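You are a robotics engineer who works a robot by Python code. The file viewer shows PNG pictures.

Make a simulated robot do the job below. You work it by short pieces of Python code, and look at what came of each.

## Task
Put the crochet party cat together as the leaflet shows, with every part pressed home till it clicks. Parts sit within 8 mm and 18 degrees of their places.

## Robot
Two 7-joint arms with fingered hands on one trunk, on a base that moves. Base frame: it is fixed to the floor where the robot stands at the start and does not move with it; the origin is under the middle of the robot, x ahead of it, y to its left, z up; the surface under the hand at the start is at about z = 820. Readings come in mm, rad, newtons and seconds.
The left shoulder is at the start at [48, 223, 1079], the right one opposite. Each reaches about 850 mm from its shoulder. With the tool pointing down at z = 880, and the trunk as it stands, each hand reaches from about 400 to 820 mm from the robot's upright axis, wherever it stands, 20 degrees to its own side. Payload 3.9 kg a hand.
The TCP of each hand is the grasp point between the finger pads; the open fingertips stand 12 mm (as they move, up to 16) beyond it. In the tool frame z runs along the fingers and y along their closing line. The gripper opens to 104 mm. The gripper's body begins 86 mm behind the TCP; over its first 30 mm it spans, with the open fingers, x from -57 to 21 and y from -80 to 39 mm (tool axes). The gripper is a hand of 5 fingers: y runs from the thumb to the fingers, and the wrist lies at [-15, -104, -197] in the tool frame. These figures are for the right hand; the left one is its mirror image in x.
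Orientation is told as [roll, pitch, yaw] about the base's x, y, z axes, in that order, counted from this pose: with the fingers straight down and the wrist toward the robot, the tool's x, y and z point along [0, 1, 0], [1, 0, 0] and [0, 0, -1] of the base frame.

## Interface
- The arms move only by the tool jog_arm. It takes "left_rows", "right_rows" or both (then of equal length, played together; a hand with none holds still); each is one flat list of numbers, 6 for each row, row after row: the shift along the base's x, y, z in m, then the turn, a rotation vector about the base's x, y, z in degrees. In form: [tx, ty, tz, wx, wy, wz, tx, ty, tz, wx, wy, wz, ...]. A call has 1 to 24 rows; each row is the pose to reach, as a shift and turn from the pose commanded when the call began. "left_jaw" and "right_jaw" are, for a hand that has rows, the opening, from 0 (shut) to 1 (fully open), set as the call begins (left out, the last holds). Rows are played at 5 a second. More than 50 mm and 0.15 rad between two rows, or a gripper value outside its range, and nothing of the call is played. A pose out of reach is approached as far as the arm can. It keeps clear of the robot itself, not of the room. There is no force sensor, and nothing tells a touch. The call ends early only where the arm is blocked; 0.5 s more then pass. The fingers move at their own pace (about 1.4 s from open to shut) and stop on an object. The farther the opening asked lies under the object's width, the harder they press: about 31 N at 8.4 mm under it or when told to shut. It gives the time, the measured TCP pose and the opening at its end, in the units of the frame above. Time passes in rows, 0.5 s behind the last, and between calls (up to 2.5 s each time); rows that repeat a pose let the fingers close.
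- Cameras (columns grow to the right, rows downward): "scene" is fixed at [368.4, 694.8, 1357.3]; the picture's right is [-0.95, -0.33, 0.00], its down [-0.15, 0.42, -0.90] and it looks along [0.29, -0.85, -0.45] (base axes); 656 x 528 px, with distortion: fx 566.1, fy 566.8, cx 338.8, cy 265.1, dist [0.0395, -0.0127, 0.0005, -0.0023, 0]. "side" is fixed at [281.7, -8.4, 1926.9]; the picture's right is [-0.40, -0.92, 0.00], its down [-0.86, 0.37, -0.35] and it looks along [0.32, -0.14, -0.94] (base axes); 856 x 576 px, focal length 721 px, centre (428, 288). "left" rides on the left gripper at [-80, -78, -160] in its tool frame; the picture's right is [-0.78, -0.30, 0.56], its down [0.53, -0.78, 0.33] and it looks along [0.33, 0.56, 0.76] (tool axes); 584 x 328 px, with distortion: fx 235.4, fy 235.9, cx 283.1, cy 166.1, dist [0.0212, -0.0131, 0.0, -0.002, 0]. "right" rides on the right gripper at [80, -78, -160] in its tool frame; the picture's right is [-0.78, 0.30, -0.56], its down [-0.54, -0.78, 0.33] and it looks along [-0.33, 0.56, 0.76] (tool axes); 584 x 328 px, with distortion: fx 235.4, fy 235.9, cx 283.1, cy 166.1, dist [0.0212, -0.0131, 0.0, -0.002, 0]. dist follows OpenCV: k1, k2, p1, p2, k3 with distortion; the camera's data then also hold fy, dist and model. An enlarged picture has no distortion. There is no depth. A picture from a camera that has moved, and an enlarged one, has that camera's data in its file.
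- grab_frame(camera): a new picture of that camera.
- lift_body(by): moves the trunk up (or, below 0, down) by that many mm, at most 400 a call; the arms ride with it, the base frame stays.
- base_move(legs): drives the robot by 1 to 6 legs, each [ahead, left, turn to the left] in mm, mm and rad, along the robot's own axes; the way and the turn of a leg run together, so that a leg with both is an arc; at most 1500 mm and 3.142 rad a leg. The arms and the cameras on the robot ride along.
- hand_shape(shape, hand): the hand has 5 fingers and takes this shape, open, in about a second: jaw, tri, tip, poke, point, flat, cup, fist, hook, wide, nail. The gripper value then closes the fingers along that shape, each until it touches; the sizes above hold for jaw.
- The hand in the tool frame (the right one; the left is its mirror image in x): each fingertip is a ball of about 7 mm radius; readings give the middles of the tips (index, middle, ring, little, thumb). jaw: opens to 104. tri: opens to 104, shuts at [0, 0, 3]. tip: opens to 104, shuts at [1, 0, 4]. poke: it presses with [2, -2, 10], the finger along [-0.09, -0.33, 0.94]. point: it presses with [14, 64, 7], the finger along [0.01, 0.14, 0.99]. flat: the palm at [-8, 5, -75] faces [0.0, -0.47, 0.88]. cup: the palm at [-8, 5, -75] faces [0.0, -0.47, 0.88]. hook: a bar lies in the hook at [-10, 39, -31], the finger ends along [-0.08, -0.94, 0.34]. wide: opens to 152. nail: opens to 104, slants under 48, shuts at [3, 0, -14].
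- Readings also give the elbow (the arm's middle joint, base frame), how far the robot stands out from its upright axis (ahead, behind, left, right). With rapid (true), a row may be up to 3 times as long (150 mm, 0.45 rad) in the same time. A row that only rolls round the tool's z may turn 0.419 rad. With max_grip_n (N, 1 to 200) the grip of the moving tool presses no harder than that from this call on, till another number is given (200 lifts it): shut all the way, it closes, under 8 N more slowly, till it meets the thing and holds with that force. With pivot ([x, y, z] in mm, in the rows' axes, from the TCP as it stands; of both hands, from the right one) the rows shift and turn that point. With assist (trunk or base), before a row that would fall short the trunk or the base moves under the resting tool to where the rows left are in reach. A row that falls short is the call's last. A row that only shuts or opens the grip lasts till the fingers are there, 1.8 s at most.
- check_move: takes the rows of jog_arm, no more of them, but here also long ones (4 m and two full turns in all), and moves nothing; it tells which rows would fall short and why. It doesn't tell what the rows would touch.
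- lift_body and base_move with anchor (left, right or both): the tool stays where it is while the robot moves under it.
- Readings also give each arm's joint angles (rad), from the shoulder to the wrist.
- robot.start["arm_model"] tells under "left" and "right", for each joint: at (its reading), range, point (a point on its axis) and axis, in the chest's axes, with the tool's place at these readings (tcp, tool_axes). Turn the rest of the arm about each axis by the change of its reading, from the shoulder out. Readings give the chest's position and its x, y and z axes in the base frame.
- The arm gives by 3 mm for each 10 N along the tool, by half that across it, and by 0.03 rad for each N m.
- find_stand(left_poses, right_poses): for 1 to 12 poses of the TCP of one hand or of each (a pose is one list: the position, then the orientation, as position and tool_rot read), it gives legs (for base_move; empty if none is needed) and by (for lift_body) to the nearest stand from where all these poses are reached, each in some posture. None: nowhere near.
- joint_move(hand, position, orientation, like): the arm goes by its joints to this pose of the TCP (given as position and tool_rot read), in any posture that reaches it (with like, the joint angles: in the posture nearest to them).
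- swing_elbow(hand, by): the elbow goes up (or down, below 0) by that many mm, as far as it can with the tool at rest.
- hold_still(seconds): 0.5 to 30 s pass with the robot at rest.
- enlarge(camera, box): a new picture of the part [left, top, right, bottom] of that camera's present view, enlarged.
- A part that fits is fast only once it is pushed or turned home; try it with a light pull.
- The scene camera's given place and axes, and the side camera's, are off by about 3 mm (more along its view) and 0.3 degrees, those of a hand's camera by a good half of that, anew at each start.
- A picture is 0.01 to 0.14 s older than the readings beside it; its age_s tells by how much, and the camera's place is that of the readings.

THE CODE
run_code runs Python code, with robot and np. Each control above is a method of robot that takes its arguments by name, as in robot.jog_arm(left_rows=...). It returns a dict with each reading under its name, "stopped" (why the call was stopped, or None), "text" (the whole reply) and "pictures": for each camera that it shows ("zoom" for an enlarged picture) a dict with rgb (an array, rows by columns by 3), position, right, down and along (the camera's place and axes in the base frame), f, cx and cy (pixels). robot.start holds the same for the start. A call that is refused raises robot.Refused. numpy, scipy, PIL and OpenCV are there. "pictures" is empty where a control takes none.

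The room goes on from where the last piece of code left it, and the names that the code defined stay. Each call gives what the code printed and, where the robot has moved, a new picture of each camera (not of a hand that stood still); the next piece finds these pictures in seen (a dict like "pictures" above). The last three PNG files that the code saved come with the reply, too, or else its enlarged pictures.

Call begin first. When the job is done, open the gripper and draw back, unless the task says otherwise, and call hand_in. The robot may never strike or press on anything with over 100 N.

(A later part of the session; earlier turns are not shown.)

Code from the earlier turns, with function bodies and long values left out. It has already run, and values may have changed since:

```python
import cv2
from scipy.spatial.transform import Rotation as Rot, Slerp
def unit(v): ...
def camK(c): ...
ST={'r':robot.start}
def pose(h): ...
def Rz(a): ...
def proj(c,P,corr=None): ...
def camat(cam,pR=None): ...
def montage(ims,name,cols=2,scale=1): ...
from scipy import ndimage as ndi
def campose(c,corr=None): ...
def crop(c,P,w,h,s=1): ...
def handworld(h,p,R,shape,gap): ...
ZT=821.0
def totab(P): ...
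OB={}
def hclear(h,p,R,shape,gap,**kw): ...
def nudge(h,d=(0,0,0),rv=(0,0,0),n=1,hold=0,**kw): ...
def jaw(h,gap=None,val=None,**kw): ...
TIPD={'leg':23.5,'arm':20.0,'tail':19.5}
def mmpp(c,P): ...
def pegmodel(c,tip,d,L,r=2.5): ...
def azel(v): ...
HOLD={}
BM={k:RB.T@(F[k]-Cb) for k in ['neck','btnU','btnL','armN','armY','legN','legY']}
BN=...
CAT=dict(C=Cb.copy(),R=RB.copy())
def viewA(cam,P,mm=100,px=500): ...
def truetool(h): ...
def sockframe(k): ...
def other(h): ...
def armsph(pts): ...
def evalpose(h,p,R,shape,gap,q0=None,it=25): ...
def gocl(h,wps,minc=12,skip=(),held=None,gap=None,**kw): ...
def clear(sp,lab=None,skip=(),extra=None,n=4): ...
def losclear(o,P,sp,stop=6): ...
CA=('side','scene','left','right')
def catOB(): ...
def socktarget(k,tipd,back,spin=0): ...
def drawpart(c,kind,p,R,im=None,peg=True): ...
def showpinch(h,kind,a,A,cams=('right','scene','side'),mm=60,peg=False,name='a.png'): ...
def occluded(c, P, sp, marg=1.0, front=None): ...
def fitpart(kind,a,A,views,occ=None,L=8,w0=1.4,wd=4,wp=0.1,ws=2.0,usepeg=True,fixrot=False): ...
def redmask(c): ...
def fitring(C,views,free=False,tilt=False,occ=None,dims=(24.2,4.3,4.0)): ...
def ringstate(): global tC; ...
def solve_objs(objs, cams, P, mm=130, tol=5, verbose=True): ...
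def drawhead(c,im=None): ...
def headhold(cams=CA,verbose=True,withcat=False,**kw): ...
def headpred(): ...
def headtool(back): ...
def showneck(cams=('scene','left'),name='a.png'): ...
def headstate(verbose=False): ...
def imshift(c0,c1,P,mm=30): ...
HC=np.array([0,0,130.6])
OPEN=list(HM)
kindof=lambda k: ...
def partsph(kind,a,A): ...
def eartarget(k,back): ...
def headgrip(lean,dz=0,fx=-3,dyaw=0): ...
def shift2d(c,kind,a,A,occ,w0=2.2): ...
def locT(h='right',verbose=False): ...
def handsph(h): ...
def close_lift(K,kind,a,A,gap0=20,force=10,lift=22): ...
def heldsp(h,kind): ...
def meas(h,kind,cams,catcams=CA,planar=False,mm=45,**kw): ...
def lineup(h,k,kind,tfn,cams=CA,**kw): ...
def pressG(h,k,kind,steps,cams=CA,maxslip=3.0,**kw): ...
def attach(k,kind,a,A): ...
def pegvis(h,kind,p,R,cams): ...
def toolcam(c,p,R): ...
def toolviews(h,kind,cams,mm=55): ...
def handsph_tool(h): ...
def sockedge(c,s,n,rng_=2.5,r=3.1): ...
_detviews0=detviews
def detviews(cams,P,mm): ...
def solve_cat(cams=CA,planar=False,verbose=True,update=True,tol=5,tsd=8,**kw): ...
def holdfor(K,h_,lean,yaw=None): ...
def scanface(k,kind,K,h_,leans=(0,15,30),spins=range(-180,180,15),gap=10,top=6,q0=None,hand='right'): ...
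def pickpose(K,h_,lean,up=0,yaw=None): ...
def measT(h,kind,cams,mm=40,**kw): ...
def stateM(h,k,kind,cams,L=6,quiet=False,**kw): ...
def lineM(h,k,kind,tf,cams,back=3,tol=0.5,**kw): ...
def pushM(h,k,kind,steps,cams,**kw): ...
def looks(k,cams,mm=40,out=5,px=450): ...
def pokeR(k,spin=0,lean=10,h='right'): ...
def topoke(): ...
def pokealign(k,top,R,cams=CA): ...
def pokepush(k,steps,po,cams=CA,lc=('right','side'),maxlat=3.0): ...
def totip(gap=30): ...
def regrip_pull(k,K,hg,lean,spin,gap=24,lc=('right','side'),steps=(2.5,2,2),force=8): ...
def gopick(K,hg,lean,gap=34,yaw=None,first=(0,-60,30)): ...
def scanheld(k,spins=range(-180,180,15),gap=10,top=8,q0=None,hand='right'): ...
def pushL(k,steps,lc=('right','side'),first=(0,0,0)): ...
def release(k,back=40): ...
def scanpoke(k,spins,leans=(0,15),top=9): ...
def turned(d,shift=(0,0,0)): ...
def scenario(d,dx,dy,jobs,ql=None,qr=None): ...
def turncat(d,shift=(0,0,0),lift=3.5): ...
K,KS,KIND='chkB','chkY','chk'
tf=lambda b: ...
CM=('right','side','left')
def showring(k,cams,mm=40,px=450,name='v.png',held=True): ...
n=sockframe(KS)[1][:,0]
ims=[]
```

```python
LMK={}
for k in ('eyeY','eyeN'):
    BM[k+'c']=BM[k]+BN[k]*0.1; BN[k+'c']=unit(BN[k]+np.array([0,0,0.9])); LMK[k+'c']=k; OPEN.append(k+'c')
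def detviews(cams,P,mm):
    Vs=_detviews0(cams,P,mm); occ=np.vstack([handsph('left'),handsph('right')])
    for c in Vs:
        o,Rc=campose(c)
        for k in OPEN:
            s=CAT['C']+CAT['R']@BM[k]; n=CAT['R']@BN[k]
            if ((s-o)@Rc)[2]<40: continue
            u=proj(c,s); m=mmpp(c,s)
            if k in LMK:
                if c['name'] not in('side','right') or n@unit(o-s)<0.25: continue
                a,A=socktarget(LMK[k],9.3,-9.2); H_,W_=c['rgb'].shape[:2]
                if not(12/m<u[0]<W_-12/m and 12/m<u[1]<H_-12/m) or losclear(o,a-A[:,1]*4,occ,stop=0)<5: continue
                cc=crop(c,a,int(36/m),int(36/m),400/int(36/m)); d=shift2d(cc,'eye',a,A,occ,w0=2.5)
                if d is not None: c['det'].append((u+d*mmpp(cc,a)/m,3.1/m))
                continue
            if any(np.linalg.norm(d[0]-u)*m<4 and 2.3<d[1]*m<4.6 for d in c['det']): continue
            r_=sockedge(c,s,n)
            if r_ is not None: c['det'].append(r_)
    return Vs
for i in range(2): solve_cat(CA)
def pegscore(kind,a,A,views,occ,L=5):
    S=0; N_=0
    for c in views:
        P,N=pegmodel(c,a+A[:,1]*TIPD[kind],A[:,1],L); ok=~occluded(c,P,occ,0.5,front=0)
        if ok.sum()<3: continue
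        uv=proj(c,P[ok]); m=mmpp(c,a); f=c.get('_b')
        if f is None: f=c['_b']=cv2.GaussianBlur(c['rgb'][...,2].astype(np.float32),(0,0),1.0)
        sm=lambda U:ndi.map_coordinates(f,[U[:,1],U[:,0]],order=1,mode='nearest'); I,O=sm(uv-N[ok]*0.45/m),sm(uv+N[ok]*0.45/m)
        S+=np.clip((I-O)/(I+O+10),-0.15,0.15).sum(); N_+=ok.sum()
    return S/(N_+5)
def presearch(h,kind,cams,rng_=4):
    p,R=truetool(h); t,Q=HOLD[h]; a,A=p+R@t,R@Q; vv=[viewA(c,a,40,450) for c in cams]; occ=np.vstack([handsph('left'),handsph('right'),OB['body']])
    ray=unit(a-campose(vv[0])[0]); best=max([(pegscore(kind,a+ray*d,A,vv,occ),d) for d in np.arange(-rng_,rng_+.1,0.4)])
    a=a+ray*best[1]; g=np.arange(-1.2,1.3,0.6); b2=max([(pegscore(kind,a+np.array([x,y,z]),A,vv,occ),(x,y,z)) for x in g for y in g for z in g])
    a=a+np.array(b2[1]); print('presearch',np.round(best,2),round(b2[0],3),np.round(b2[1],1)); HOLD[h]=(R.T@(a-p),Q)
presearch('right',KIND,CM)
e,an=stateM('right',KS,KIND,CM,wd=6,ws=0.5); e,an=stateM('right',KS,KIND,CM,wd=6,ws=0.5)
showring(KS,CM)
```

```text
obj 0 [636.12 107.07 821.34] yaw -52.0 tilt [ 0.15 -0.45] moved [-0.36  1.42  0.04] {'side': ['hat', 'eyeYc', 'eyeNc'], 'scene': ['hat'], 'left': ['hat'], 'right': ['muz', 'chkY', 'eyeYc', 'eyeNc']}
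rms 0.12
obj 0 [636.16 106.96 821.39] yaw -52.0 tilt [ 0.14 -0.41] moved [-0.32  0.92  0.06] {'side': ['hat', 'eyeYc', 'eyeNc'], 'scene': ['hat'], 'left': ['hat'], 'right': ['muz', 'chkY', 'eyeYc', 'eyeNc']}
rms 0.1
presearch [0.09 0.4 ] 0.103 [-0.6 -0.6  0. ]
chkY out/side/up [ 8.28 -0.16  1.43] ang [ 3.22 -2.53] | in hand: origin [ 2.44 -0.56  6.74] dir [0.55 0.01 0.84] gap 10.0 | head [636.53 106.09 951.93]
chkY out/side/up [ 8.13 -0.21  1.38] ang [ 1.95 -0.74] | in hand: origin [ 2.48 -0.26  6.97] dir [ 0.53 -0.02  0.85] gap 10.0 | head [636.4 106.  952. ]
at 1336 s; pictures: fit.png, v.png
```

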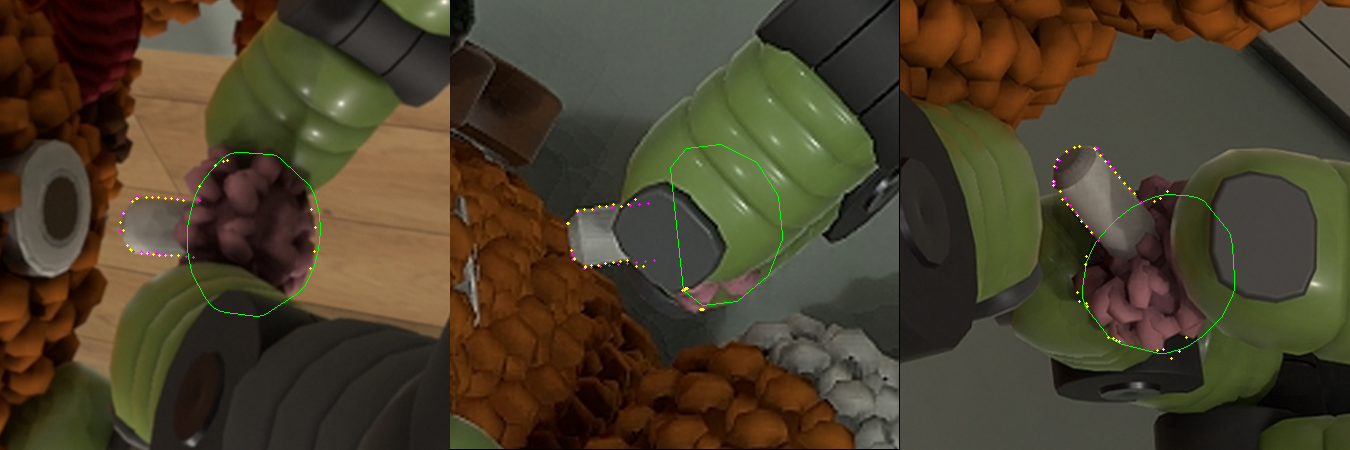

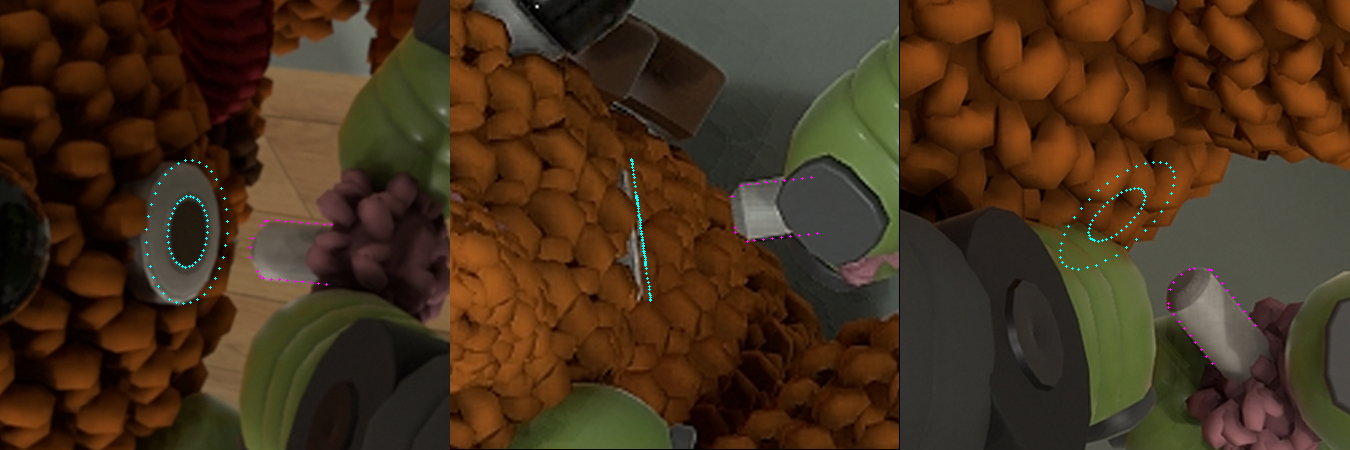

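```python
def creep(k,kind,cams,outs,bias=(0,0),gain=0.6,e=None,**kw):
    b=np.r_[0,bias]
    if e is None: e,_=stateM('right',k,kind,cams,**kw)
    for o in outs:
        for j in range(3):
            d=np.array([o,0,0])+b-e; d[1:]*=gain
            nudge('right',sockframe(k)[1]@d,n=max(1,int(abs(d[0])/1.5)),hold=2); e,_=stateM('right',k,kind,cams,**kw)
            if np.linalg.norm((e-b)[1:])<(0.9 if o>3 else 0.55): break
    return e
e=creep(KS,KIND,CM,[5,3,1.5],bias=(-0.4,0),wd=10,ws=0.5)
showring(KS,CM)
```

```text
chkY out/side/up [ 8.17 -0.32  1.42] ang [ 2.08 -1.22] | in hand: origin [ 2.46 -0.33  6.97] dir [ 0.53 -0.01  0.85] gap 10.0 | head [636.47 106.01 951.95]
chkY out/side/up [ 4.38  0.33 -0.04] ang [ 1.38 -1.74] | in hand: origin [ 2.68 -0.64  6.23] dir [ 0.52 -0.01  0.85] gap 10.0 | head [636.57 106.   951.9 ]
chkY out/side/up [ 4.42 -0.57 -0.04] ang [ 1.21 -1.  ] | in hand: origin [ 2.86 -0.66  6.13] dir [ 0.52 -0.02  0.85] gap 10.0 | head [636.55 106.01 951.96]
chkY out/side/up [ 1.23 -1.19 -0.82] ang [2.83 0.66] | in hand: origin [ 2.61 -0.54  6.15] dir [ 0.55 -0.04  0.83] gap 10.0 | head [636.64 106.04 951.88]
chkY out/side/up [-0.13 -0.14  1.19] ang [2.71 2.61] | in hand: origin [ 2.62 -0.12  6.84] dir [ 0.55 -0.08  0.83] gap 10.0 | head [636.31 105.6  952.05]
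chkY out/side/up [2.45 0.18 1.19] ang [ 1.91 -0.3 ] | in hand: origin [ 2.54 -0.4   6.49] dir [ 0.53 -0.03  0.84] gap 10.0 | head [636.37 105.59 951.98]
at 1340 s; pictures: scene, right, side, fit.png, v.png
```

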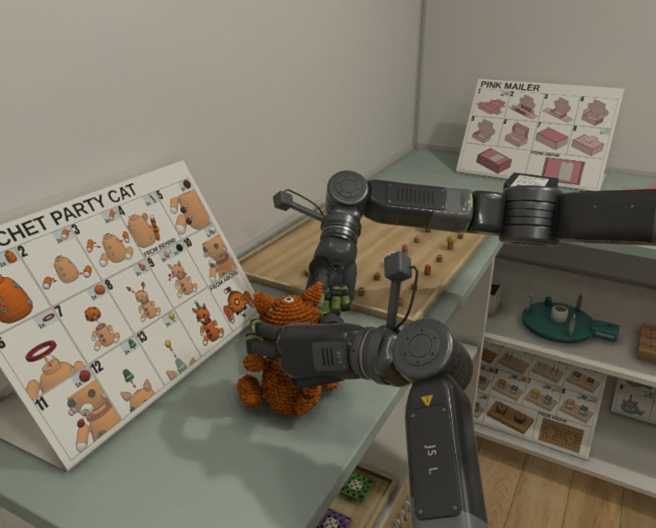

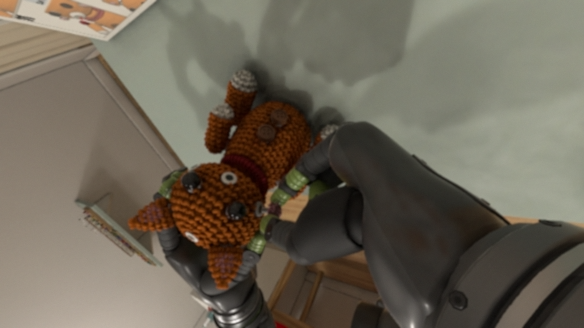

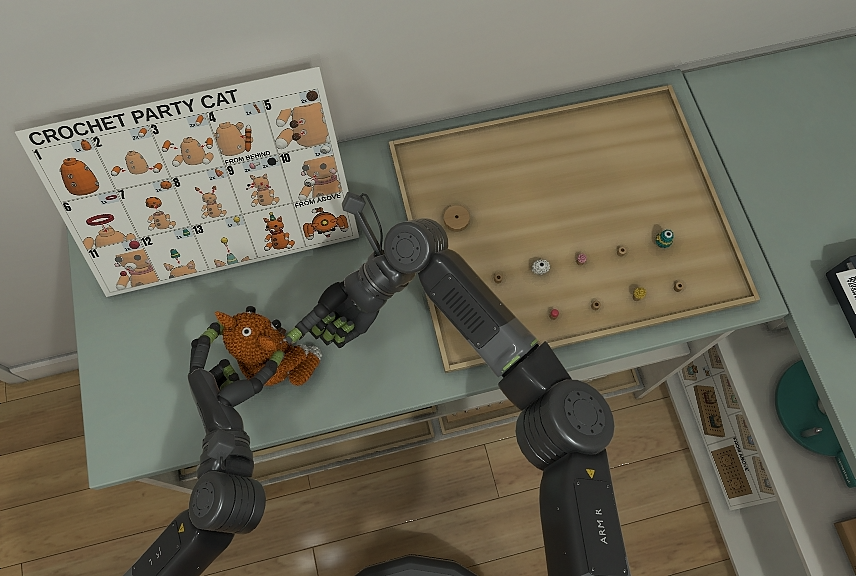

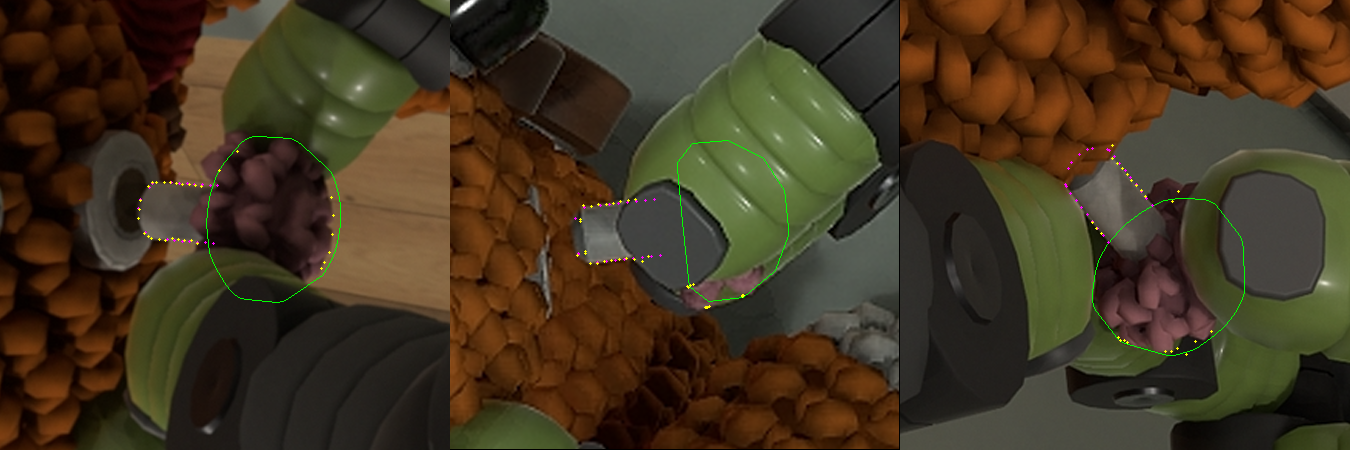

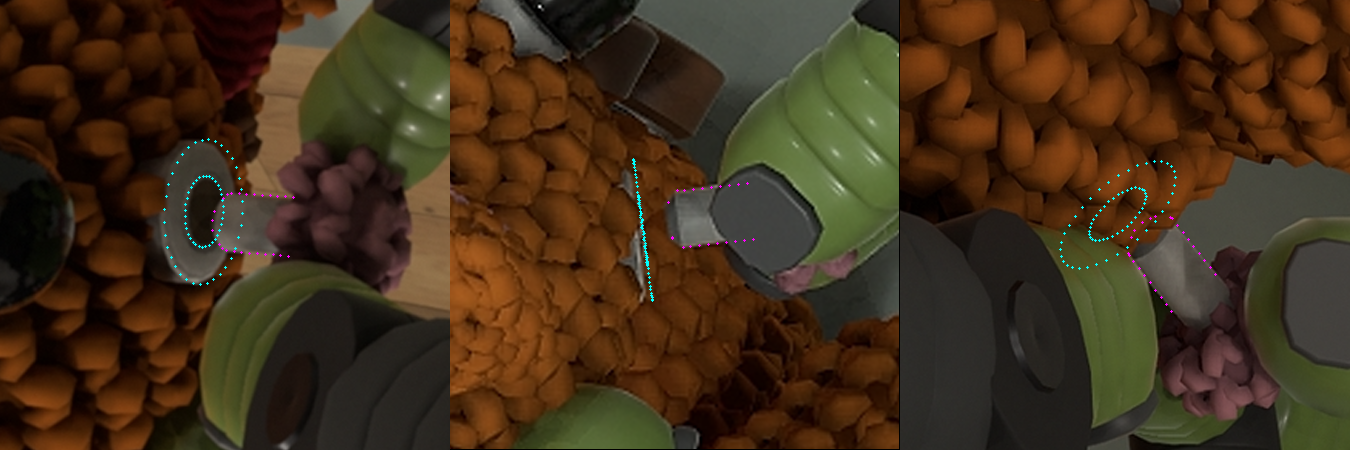

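```python
OPEN.remove(KS)
pushL(KS,[2.0,1.5],first=(0,-0.5,-0.9))
```

```text
2.0 e(rigid) [ 0.75  0.25 -0.3 ] head [636.33 105.7  952.04] gap 10.0
3.5 e(rigid) [-0.78  0.01  0.12] head [636.34 105.71 952.05] gap 10.0
at 1341 s; pictures: scene, right, side, v.png
```

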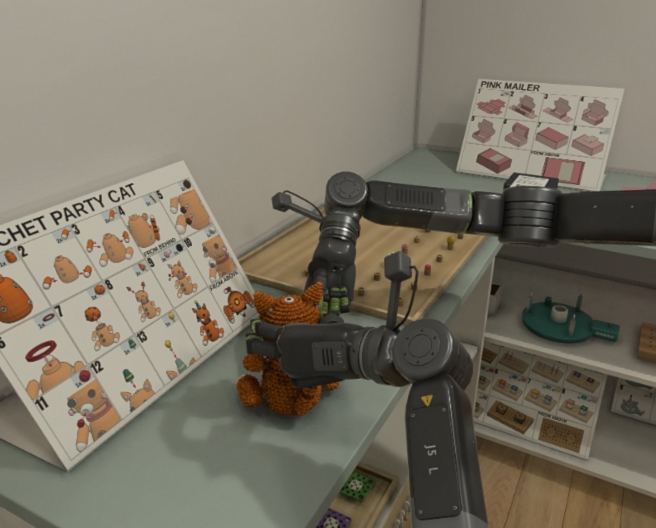

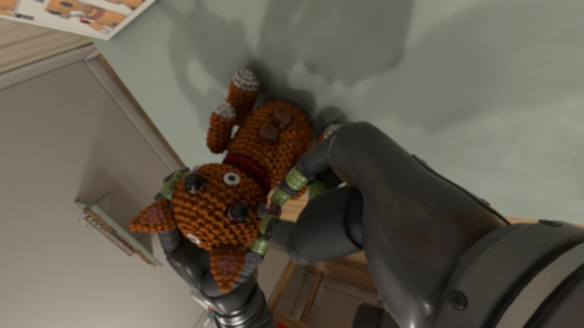

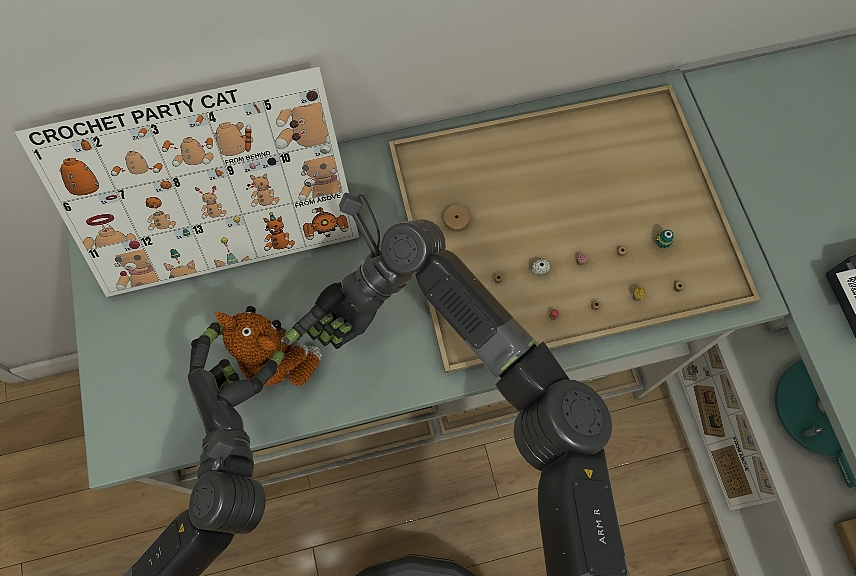

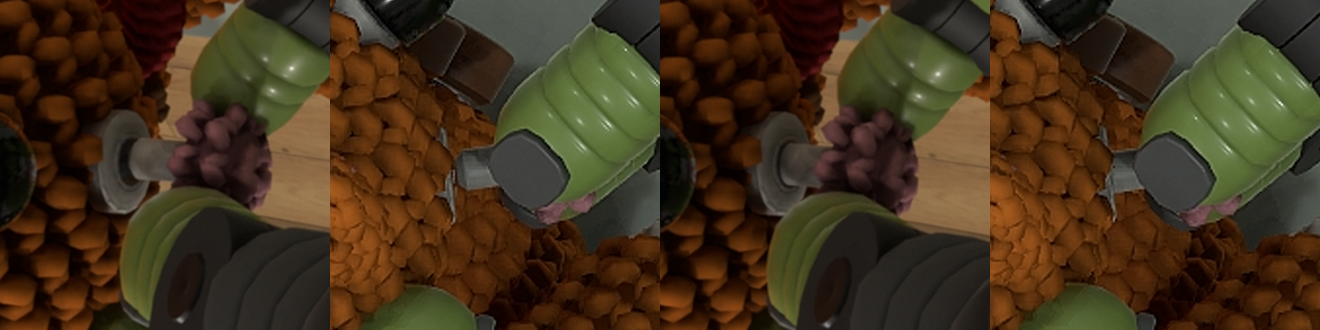

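```python
pushL(KS,[1.5,2,2,1.5],first=(0,-0.3,0))
```

```text
1.5 e(rigid) [-1.9  -0.78 -0.94] head [636.44 105.84 951.96] gap 10.0
3.5 e(rigid) [-1.99 -0.96 -0.67] head [636.53 106.58 951.79] gap 10.4
5.5 e(rigid) [-2.29 -0.59 -0.74] head [636.81 107.27 951.69] gap 10.6
7.0 e(rigid) [-6.23 -0.5  -0.59] head [636.63 107.15 951.71] gap 10.6
at 1344 s; pictures: scene, right, side, v.png
```

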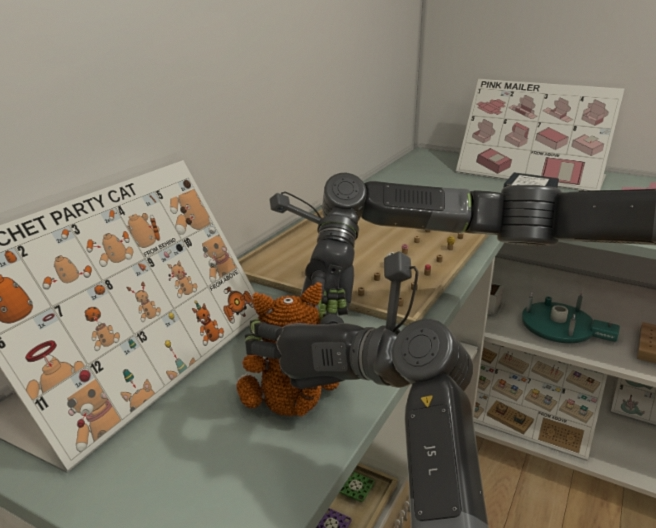

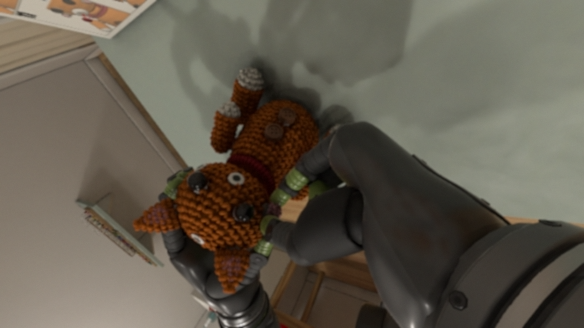

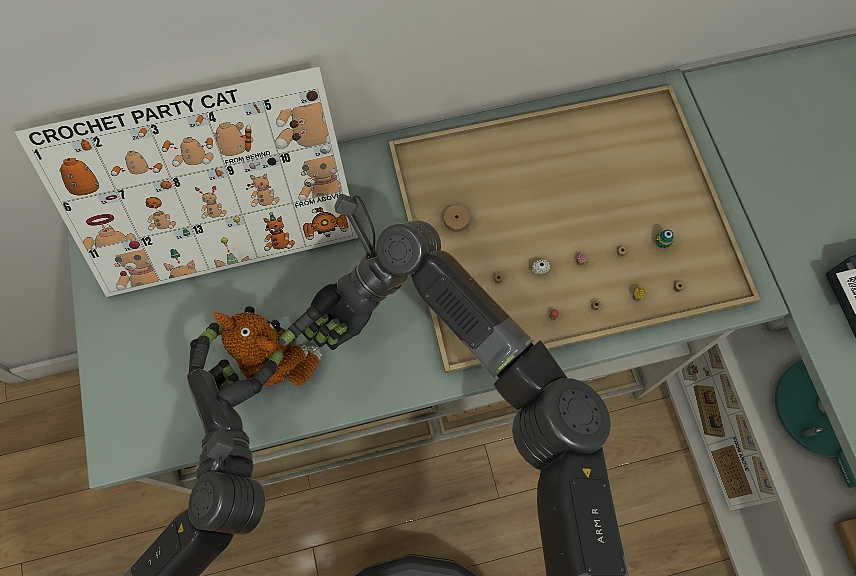

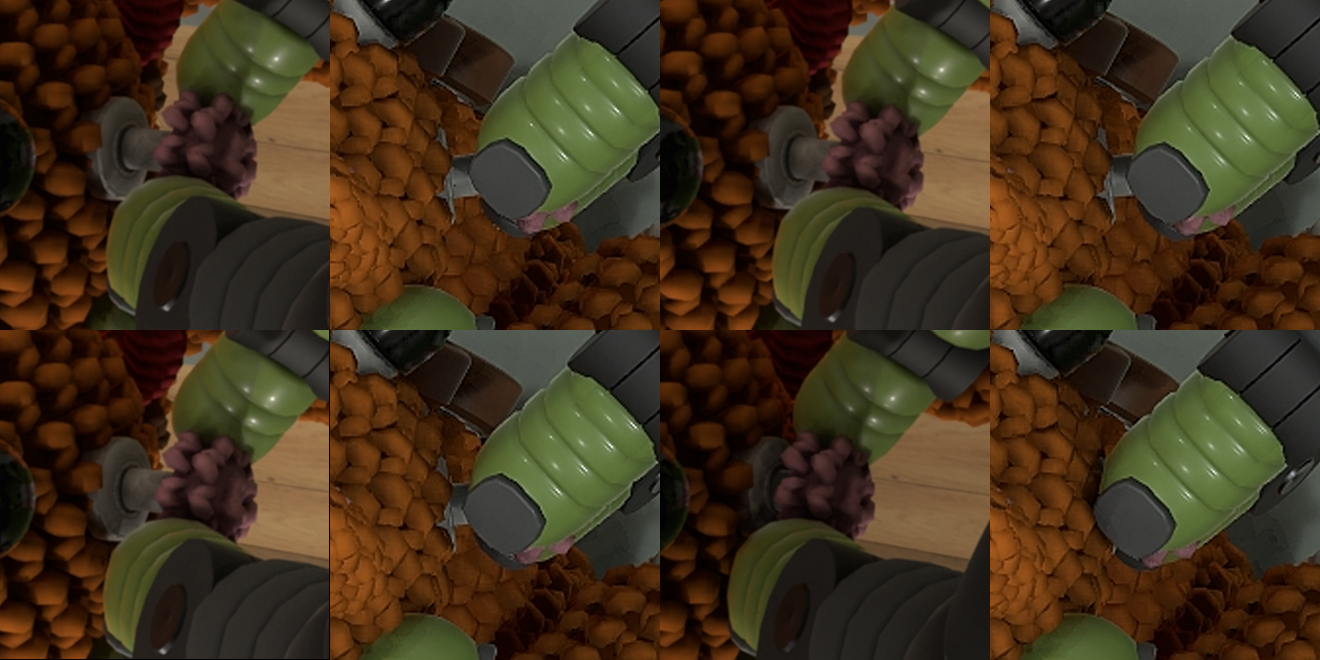

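```python
pushL(KS,[1.5,1.5])
n=sockframe(KS)[1][:,0]; HOLDg=HOLD['right']
nudge('right',n*2,n=2,hold=1)
jaw('right',gap=17,max_grip_n=10)
nudge('right',n*15,n=4,hold=1)
solve_cat(CA,verbose=False); ims=looks(KS,('right','side'),mm=50,out=9,px=400)
jaw('right',val=0,max_grip_n=20)
def pinchstate(k,po=None):
    solve_cat(CA,verbose=False); p,R=truetool('right'); s,Qs=sockframe(k); f=np.array(ST['r']['right_fingertips']); mid=(f[0]+f[4])/2
    e=Qs.T@(p+R@mid-s); pl=truetool('left')[0]
    print('tips mid',e,'span',round(f[0,1]-f[4,1],1),'head',CAT['C']+CAT['R']@HC,'other gave',None if po is None else Qs.T@(pl-po)); return e,pl
e,po=pinchstate(KS); ims+=looks(KS,('right','side'),mm=50,out=9,px=400); montage(ims,'v.png',4)
```

```text
1.5 e(rigid) [-6.34 -0.58 -0.55] head [636.68 107.14 951.69] gap 10.6
3.0 e(rigid) [-6.77 -0.19 -0.48] head [636.95 107.51 951.63] gap 10.6
right gap 15.3 [[0.9, 14.0, 3.9], [-7.8, -2.1, -58.1], [-25.8, -3.4, -65.6], [-37.1, -5.1, -71.1], [0.0, -15.5, 3.9]]
right gap 0.0 [[2.0, 5.6, 4.1], [-9.0, -4.3, -46.7], [-25.1, -6.9, -55.7], [-36.4, -8.9, -62.0], [0.5, -7.2, 3.5]]
tips mid [17.39 -0.95  0.02] span 12.8 head [636.74 106.23 951.89] other gave None
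at 1352 s; pictures: scene, right, side, v.png
```

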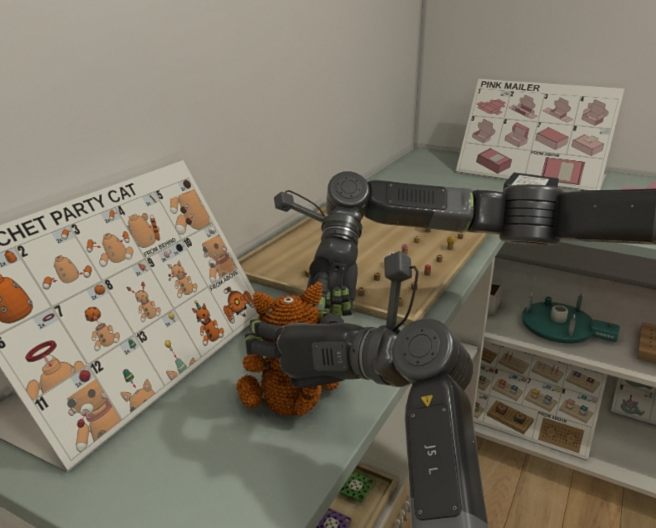

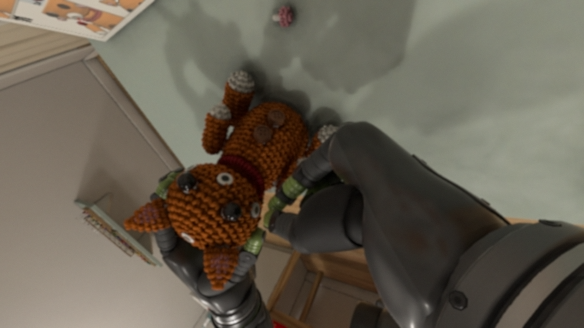

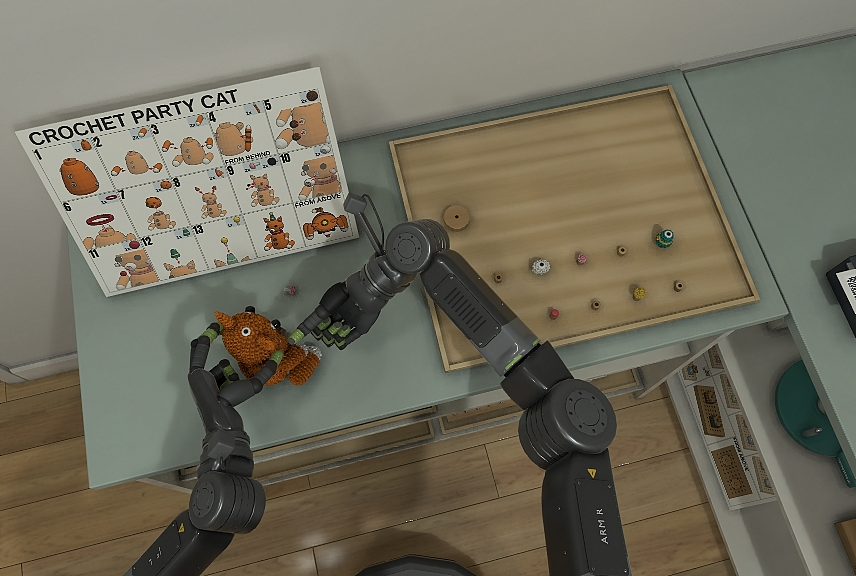

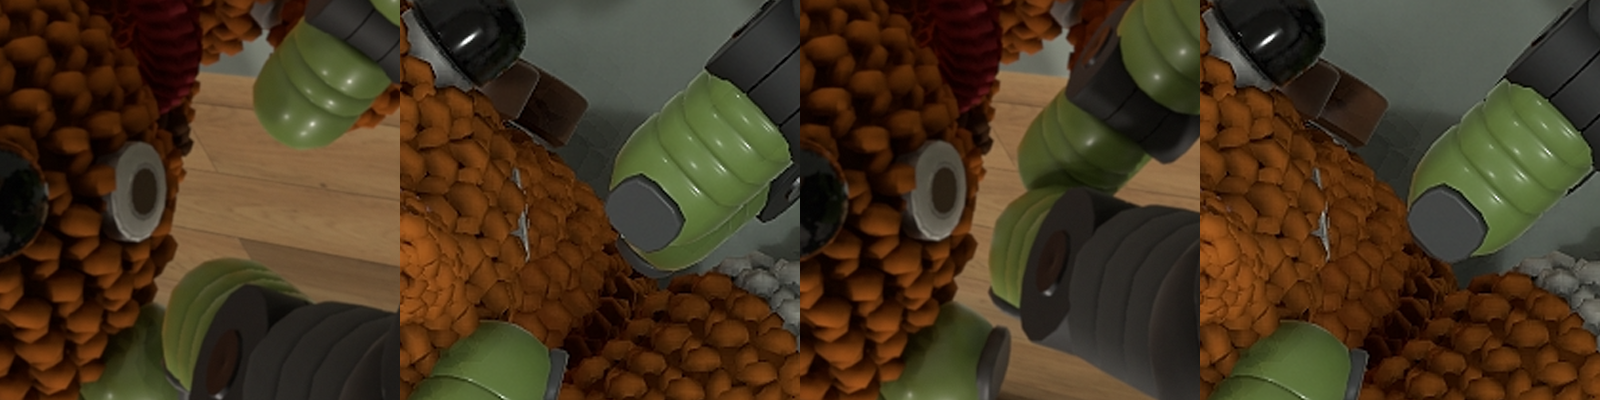

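```python
OPEN.append(KS)
nudge('right',n*30+[0,0,15],n=4,hold=1)
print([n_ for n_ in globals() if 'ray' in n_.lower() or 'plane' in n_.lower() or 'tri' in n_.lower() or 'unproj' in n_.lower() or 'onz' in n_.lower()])
def hitz(c,uv,z):
    o,R=campose(c); K_,D=camK(c); x=cv2.undistortPoints(np.array([[uv]],float),K_,D)[0,0]; d=R@np.r_[x,1]; return o+d*(z-o[2])/d[2]
PF=hitz(camat('side'),(291,291),ZT+6); print(PF,totab(PF))
montage([viewA(c,PF,50,450) for c in CA],'v.png',2)
```

```text
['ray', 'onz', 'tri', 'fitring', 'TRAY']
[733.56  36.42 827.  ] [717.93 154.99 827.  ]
at 1353 s; pictures: scene, right, side, v.png
```

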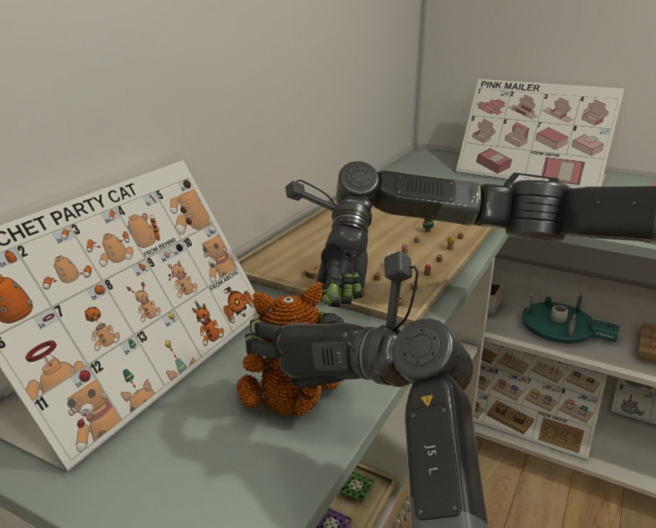

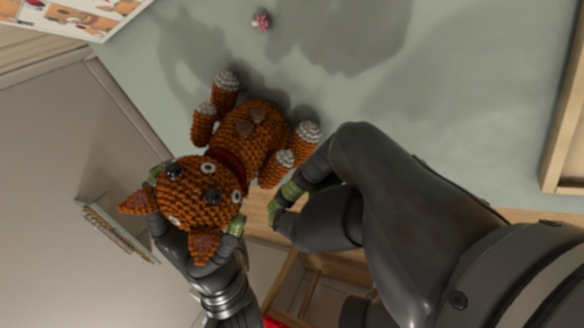

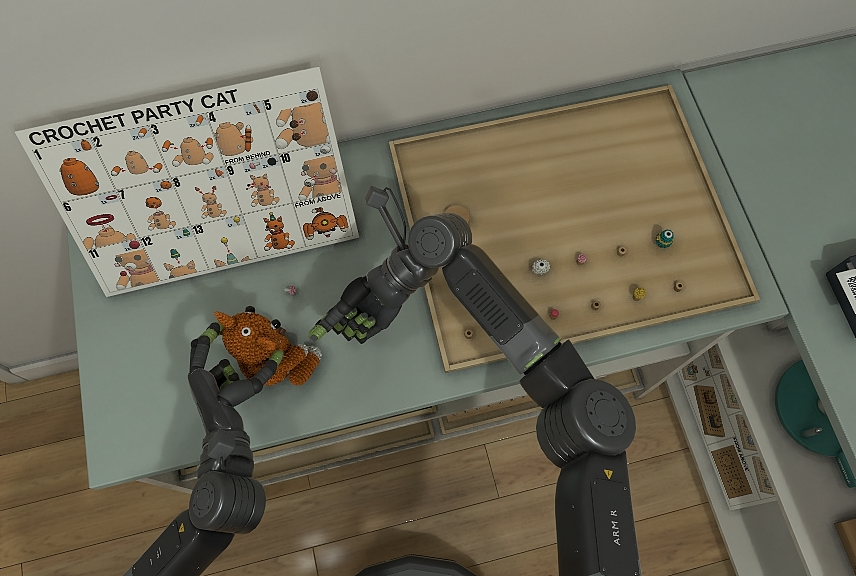

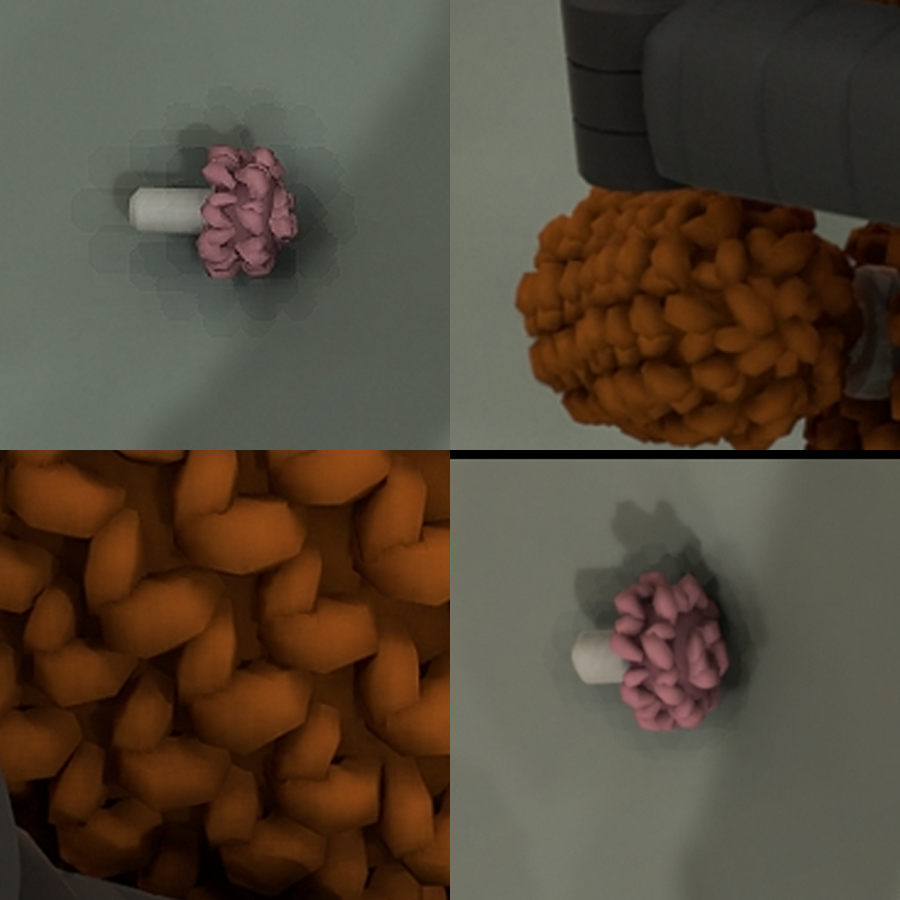

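```python
print({k:azel(BN[k]) for k in BN})
d0=unit(np.array([0.40,0.92,0])); A0=np.c_[np.cross(d0,[0,0,1.]),d0,[0,0,1.]]; a0=PF+d0*3
vv=[viewA(c,PF,40,450) for c in ('side','right')]
best=max([(pegscore('chk',a0+np.array([x,y,z]),A0,vv,np.array([[0,0,0,1.]])),(x,y,z)) for x in np.arange(-3,3.1,.75) for y in np.arange(-3,3.1,.75) for z in (-1,0,1,2)]); print(best)
aF,AF=fitpart('chk',a0+np.array(best[1]),A0,vv,L=6,ws=1.0,wd=2)
print(aF,AF[:,1],azel(AF[:,1]),aF[2]-ZT)
```

```text
{'neck': array([ 0., 90.]), 'btnU': array([ 0., 12.]), 'btnL': array([0. , 6.3]), 'armN': array([90., 20.]), 'armY': array([-90.,  20.]), 'legN': array([90., -1.]), 'legY': array([-90.,  -1.]), 'tail': array([180.,   0.]), 'hat': array([ 0., 90.]), 'earY': array([-90.,  59.]), 'earN': array([90., 59.]), 'eyeY': array([-25.,   7.]), 'eyeN': array([25.,  7.]), 'muz': array([ 0. , -8.4]), 'chkY': array([-50. ,  -8.5]), 'chkN': array([50. , -8.5]), 'eyeYc': array([-25. ,  45.8]), 'eyeNc': array([25. , 45.8])}
(np.float64(0.08569056771018288), (np.float64(0.75), np.float64(-2.25), 1))
[735.76  37.06 827.26] [ 0.45  0.88 -0.15] [63.  -8.5] 6.256848633136997
at 1353 s; pictures: fit.png
```

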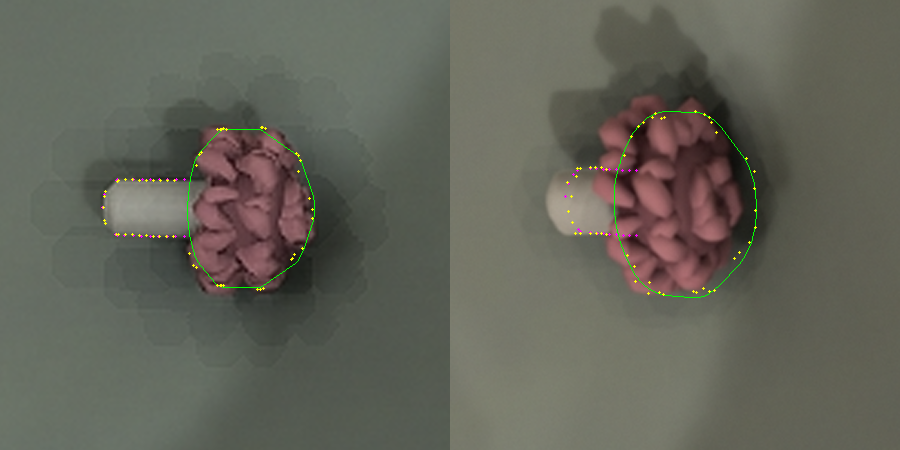

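```python
def tiltpose(k,tau,lift=6,d=0):
    pl,Rl=pose('left'); hc=CAT['C']+CAT['R']@HC; n=Rz(d)@CAT['R']@BN[k]; u=unit(np.cross(n*[1,1,0],[0,0,1.])); Q=Rot.from_rotvec(u*np.radians(tau)).as_matrix()@Rz(d); up=np.array([0,0,lift])
    return hc+up+Q@(CAT['C']-hc),Q@CAT['R'],hc+up+Q@(pl-hc),Q@Rl
def lowest(C,R):
    b=OB['body']; P=((b[:,:3]-CAT['C'])@CAT['R'])@R.T+C; i=(P[:,2]-b[:,3]).argmin(); return round(P[i,2]-b[i,3]-ZT,1),((b[i,:3]-CAT['C'])@CAT['R']).round(),b[i,3]
catOB(); print('now',lowest(CAT['C'],CAT['R']))
def lying_pick(a,d,theta,hg=3.8,zc=None,up=0):
    d=unit(d*[1,1,0]); z=d*np.cos(np.radians(theta))-np.array([0,0,1.])*np.sin(np.radians(theta)); y=np.cross(d,[0,0,1.]); R=np.c_[np.cross(y,z),y,z]
    P=a-d*hg; P[2]=(ZT+8.5 if zc is None else zc)+up
    return P-R@np.array([0.5,0,3.7]),R
for th in (50,55,60,65):
    p,R=lying_pick(aF,AF[:,1],th); q,e,m,pts=evalpose('right',p,R,'tip',26); s,l=handworld('right',p,R,'tip',26); far=np.array([not x.endswith('tip') for x in l])
    print(th,round(e,2),round(m,2),q.round(1),clear(s[far],[x for x,f in zip(l,far) if f],n=3,extra={'other':other('right')}),clear(armsph(pts),n=1))
old=dict(CAT); oldOB=OB['body'].copy()
for d,tau in ((0,18),(-10,18),(10,18)):
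    CAT.update(old); OB['body']=oldOB; C,R,pl,Rl=tiltpose('chkY',tau,6,d); low=lowest(C,R); q,e,m,pts=evalpose('left',pl,Rl,'tri',74,q0=ST['r']['left_joint angles'])
    print('d',d,'tau',tau,'left',round(e,2),round(m,2),q.round(1),hclear('left',pl,Rl,'tri',74,skip=('body',),n=1),clear(armsph(pts),skip=('body',),n=1),'low',low)
    b=oldOB; OB['body']=np.c_[((b[:,:3]-CAT['C'])@CAT['R'])@R.T+C,b[:,3]]; CAT.update(C=C,R=R); lsp=handworld('left',pl,Rl,'tri',74)[0]
    p,Rp=lying_pick(aF,AF[:,1],60); dd=unit(AF[:,1]*[1,1,0]); y=Rp[:,1]; Ah=np.c_[np.cross(dd,y),dd,y]; t,Q=Rp.T@(aF-p),Rp.T@Ah
    for sp in (-90,-70,-50,-30,-10,10,30):
        a,A=socktarget('chkY',9.3,-6,sp); Rt=A@Q.T; pt=a-Rt@t; q,e,m,pts=evalpose('right',pt,Rt,'tip',10)
        s,l=handworld('right',pt,Rt,'tip',22); far=np.linalg.norm(s[:,:3]-a,axis=1)>27; co=(np.linalg.norm(s[:,None,:3]-lsp[None,:,:3],axis=2)-s[:,None,3]-lsp[None,:,3]).min()
        print('   ',sp,round(e,1),round(m,2),q.round(1),round(co,1),clear(s[far],[x for x,f in zip(l,far) if f],n=2),clear(armsph(pts),n=1))
CAT.update(old); OB['body']=oldOB
```

```text
now (np.float64(1.2), array([ 38., -58.,  17.]), np.float64(15.5))
50 0.0 0.68 [ 1.2  0.3 -1.2  1.2  0.6 -0.8  1.6] [(5.4, 'table', 'curl'), (30.6, 'body', 'cam'), (37.3, 'leaflet', 'i')] [(77.1, 'body', '')]
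55 0.0 0.65 [ 1.3  0.2 -1.2  1.2  0.6 -0.9  1.5] [(10.8, 'table', 'curl'), (24.9, 'body', 'cam'), (37.3, 'leaflet', 'i')] [(65.3, 'body', '')]
60 0.0 0.62 [ 1.3  0.2 -1.3  1.1  0.7 -1.   1.5] [(12.9, 'table', 'i'), (22.6, 'body', 'cam'), (37.3, 'leaflet', 'i')] [(51.8, 'body', '')]
65 0.0 0.58 [ 1.4  0.2 -1.3  1.1  0.7 -1.   1.5] [(13.6, 'table', 'i'), (20.8, 'body', 'cam'), (37.3, 'leaflet', 'i')] [(38.1, 'body', '')]
d 0 tau 18 left 0.01 0.44 [ 0.5  0.2 -0.4  2.1 -0.1 -1.1  2.1] [(84.6, 'table', 'curl')] [(138.5, 'table', '')] low (np.float64(4.1), array([-19.,  24.,   7.]), np.float64(6.0))
    -90 65.1 0.0 [ 1.7 -0.2 -1.8  0.   2.6 -2.   1.2] 18.2 [(3.5, 'body', 'ttip'), (47.0, 'leaflet', 'cam')] [(141.0, 'body', '')]
    -70 53.5 0.0 [ 1.7 -0.2 -2.   0.   2.5 -2.   1. ] 13.3 [(7.0, 'body', 'ttip'), (106.2, 'leaflet', 'cam')] [(145.8, 'body', '')]
    -50 26.1 0.0 [ 1.8 -0.3 -2.   0.   2.4 -1.8  0.8] 8.2 [(12.7, 'body', 'ttip'), (119.3, 'table', 'itip')] [(132.4, 'body', '')]
    -30 0.0 0.45 [ 1.7  0.1 -1.4  0.8  1.7 -1.6  1.1] 3.6 [(13.0, 'body', 'itip'), (128.0, 'table', 'itip')] [(152.3, 'body', '')]
    -10 0.0 0.63 [ 1.7  0.3 -1.4  1.3  1.4 -1.4  1.3] 0.8 [(10.2, 'body', 'itip'), (137.2, 'table', 'itip')] [(146.2, 'body', '')]
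    10 0.0 0.73 [ 1.6  0.4 -1.4  1.6  1.  -1.3  1.4] 1.1 [(4.8, 'body', 'itip'), (146.3, 'table', 'itip')] [(147.3, 'body', '')]
    30 0.0 0.66 [ 1.5  0.4 -1.3  1.8  0.5 -1.2  1.5] 3.5 [(2.7, 'body', 'itip'), (138.7, 'table', 'ttip')] [(155.3, 'body', '')]
d -10 tau 18 left 0.01 0.47 [ 0.5  0.4 -0.4  2.   0.2 -1.   2.1] [(84.6, 'table', 'curl')] [(132.2, 'table', '')] low (np.float64(4.1), array([-19.,  24.,   7.]), np.float64(6.0))
    -90 44.0 0.0 [ 1.7 -0.1 -1.7  0.   2.6 -2.   1.3] 18.2 [(3.5, 'body', 'ttip'), (59.0, 'leaflet', 'cam')] [(148.2, 'body', '')]
    -70 42.9 0.0 [ 1.7 -0.2 -1.9  0.   2.5 -2.   1.1] 13.3 [(7.0, 'body', 'ttip'), (108.5, 'table', 'i')] [(137.0, 'body', '')]
    -50 0.0 0.36 [ 1.8 -0.  -1.8  0.5  2.3 -1.6  1.2] 8.2 [(12.7, 'body', 'ttip'), (119.3, 'table', 'itip')] [(162.3, 'body', '')]
    -30 0.0 0.48 [ 1.7  0.2 -1.4  1.   1.6 -1.5  1.4] 3.6 [(13.0, 'body', 'itip'), (128.0, 'table', 'itip')] [(152.3, 'body', '')]
    -10 0.0 0.59 [ 1.7  0.3 -1.4  1.4  1.3 -1.4  1.6] 0.8 [(10.2, 'body', 'itip'), (137.2, 'table', 'itip')] [(146.2, 'body', '')]
    10 0.0 0.61 [ 1.7  0.3 -1.4  1.7  0.9 -1.4  1.7] 1.1 [(4.8, 'body', 'itip'), (146.3, 'table', 'itip')] [(147.3, 'body', '')]
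    30 0.0 0.55 [ 1.5  0.4 -1.4  1.9  0.5 -1.5  1.7] 3.5 [(2.7, 'body', 'itip'), (138.7, 'table', 'ttip')] [(155.3, 'body', '')]
d 10 tau 18 left 0.01 0.45 [ 0.5  0.  -0.4  2.1 -0.4 -1.2  2.2] [(84.6, 'table', 'curl')] [(142.9, 'table', '')] low (np.float64(4.1), array([-19.,  24.,   7.]), np.float64(6.0))
    -90 87.2 0.0 [ 1.7 -0.2 -2.   0.   2.6 -2.   1. ] 18.2 [(3.5, 'body', 'ttip'), (40.2, 'leaflet', 'cam')] [(130.0, 'body', '')]
    -70 75.2 0.0 [ 1.8 -0.2 -2.   0.   2.5 -2.   0.8] 13.3 [(7.0, 'body', 'ttip'), (100.8, 'leaflet', 'cam')] [(133.3, 'body', '')]
    -50 46.3 0.0 [ 1.8 -0.3 -2.   0.   2.4 -1.9  0.6] 8.2 [(12.7, 'body', 'ttip'), (119.3, 'table', 'itip')] [(126.5, 'body', '')]
    -30 0.0 0.4 [ 1.8 -0.  -1.4  0.6  1.7 -1.6  0.8] 3.6 [(13.0, 'body', 'itip'), (128.0, 'table', 'itip')] [(150.5, 'body', '')]
    -10 0.0 0.65 [ 1.7  0.2 -1.4  1.2  1.5 -1.4  1. ] 0.8 [(10.2, 'body', 'itip'), (137.2, 'table', 'itip')] [(146.2, 'body', '')]
    10 0.0 0.79 [ 1.6  0.4 -1.3  1.5  1.1 -1.2  1.2] 1.1 [(4.8, 'body', 'itip'), (146.3, 'table', 'itip')] [(147.3, 'body', '')]
    30 0.0 0.72 [ 1.5  0.5 -1.3  1.8  0.7 -1.   1.3] 3.5 [(2.7, 'body', 'itip'), (138.7, 'table', 'ttip')] [(155.3, 'body', '')]
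at 1353 s; pictures: none, as the robot has not moved
```

```python
cS=viewA('side',PF,40,450)
dF=unit(AF[:,1]*[1,1,0]); AF0=np.c_[np.cross(dF,[0,0,1.]),dF,[0,0,1.]]
a1,A1=fitpart('chk',aF,AF0,[cS],L=6,ws=1.0,wd=40); print(a1,azel(A1[:,1]))
o=campose(cS)[0]; aF=o+(a1-o)*(ZT+6.6-o[2])/(a1[2]-o[2]); dF=unit(A1[:,1]*[1,1,0]); AF=np.c_[np.cross(dF,[0,0,1.]),dF,[0,0,1.]]; print(aF,dF)
THF=54
jaw('right',gap=30,max_grip_n=10)
p0,Ra=pose('right'); pf,Rf=lying_pick(aF,dF,THF,up=30)
gocl('right',[(p0+[10,-50,30],Ra),(pf+np.array([-10,-60,70.]),Rf),(pf,Rf)],minc=12)
showpinch('right','chk',aF,AF,peg=True,name='b.png',cams=('right','side','scene'),mm=80)
```

```text
[738.84  37.3  819.27] [63.9 -0.8]
[735.39  36.96 827.6 ] [ 0.44  0.9  -0.  ]
right gap 29.6 [[0.2, 21.7, 3.7], [-9.1, -3.4, -47.0], [-24.6, -7.2, -55.9], [-36.1, -9.4, -61.8], [0.3, -23.0, 3.3]]
clear [(31.0, 'table', 'itip', 19), (37.7, 'body', 'ttip', 19), (50.2, 'leaflet', 'itip', 19)]
right at [731.9  29.6 860.9] err [0.68 1.63 1.3 ] [-0.09  0.17 -0.41] gap 30.1 q [ 1.46  0.3  -1.47  1.22  0.79 -0.82  1.67]
at 1359 s; pictures: scene, right, side, fit.png, b.png
```

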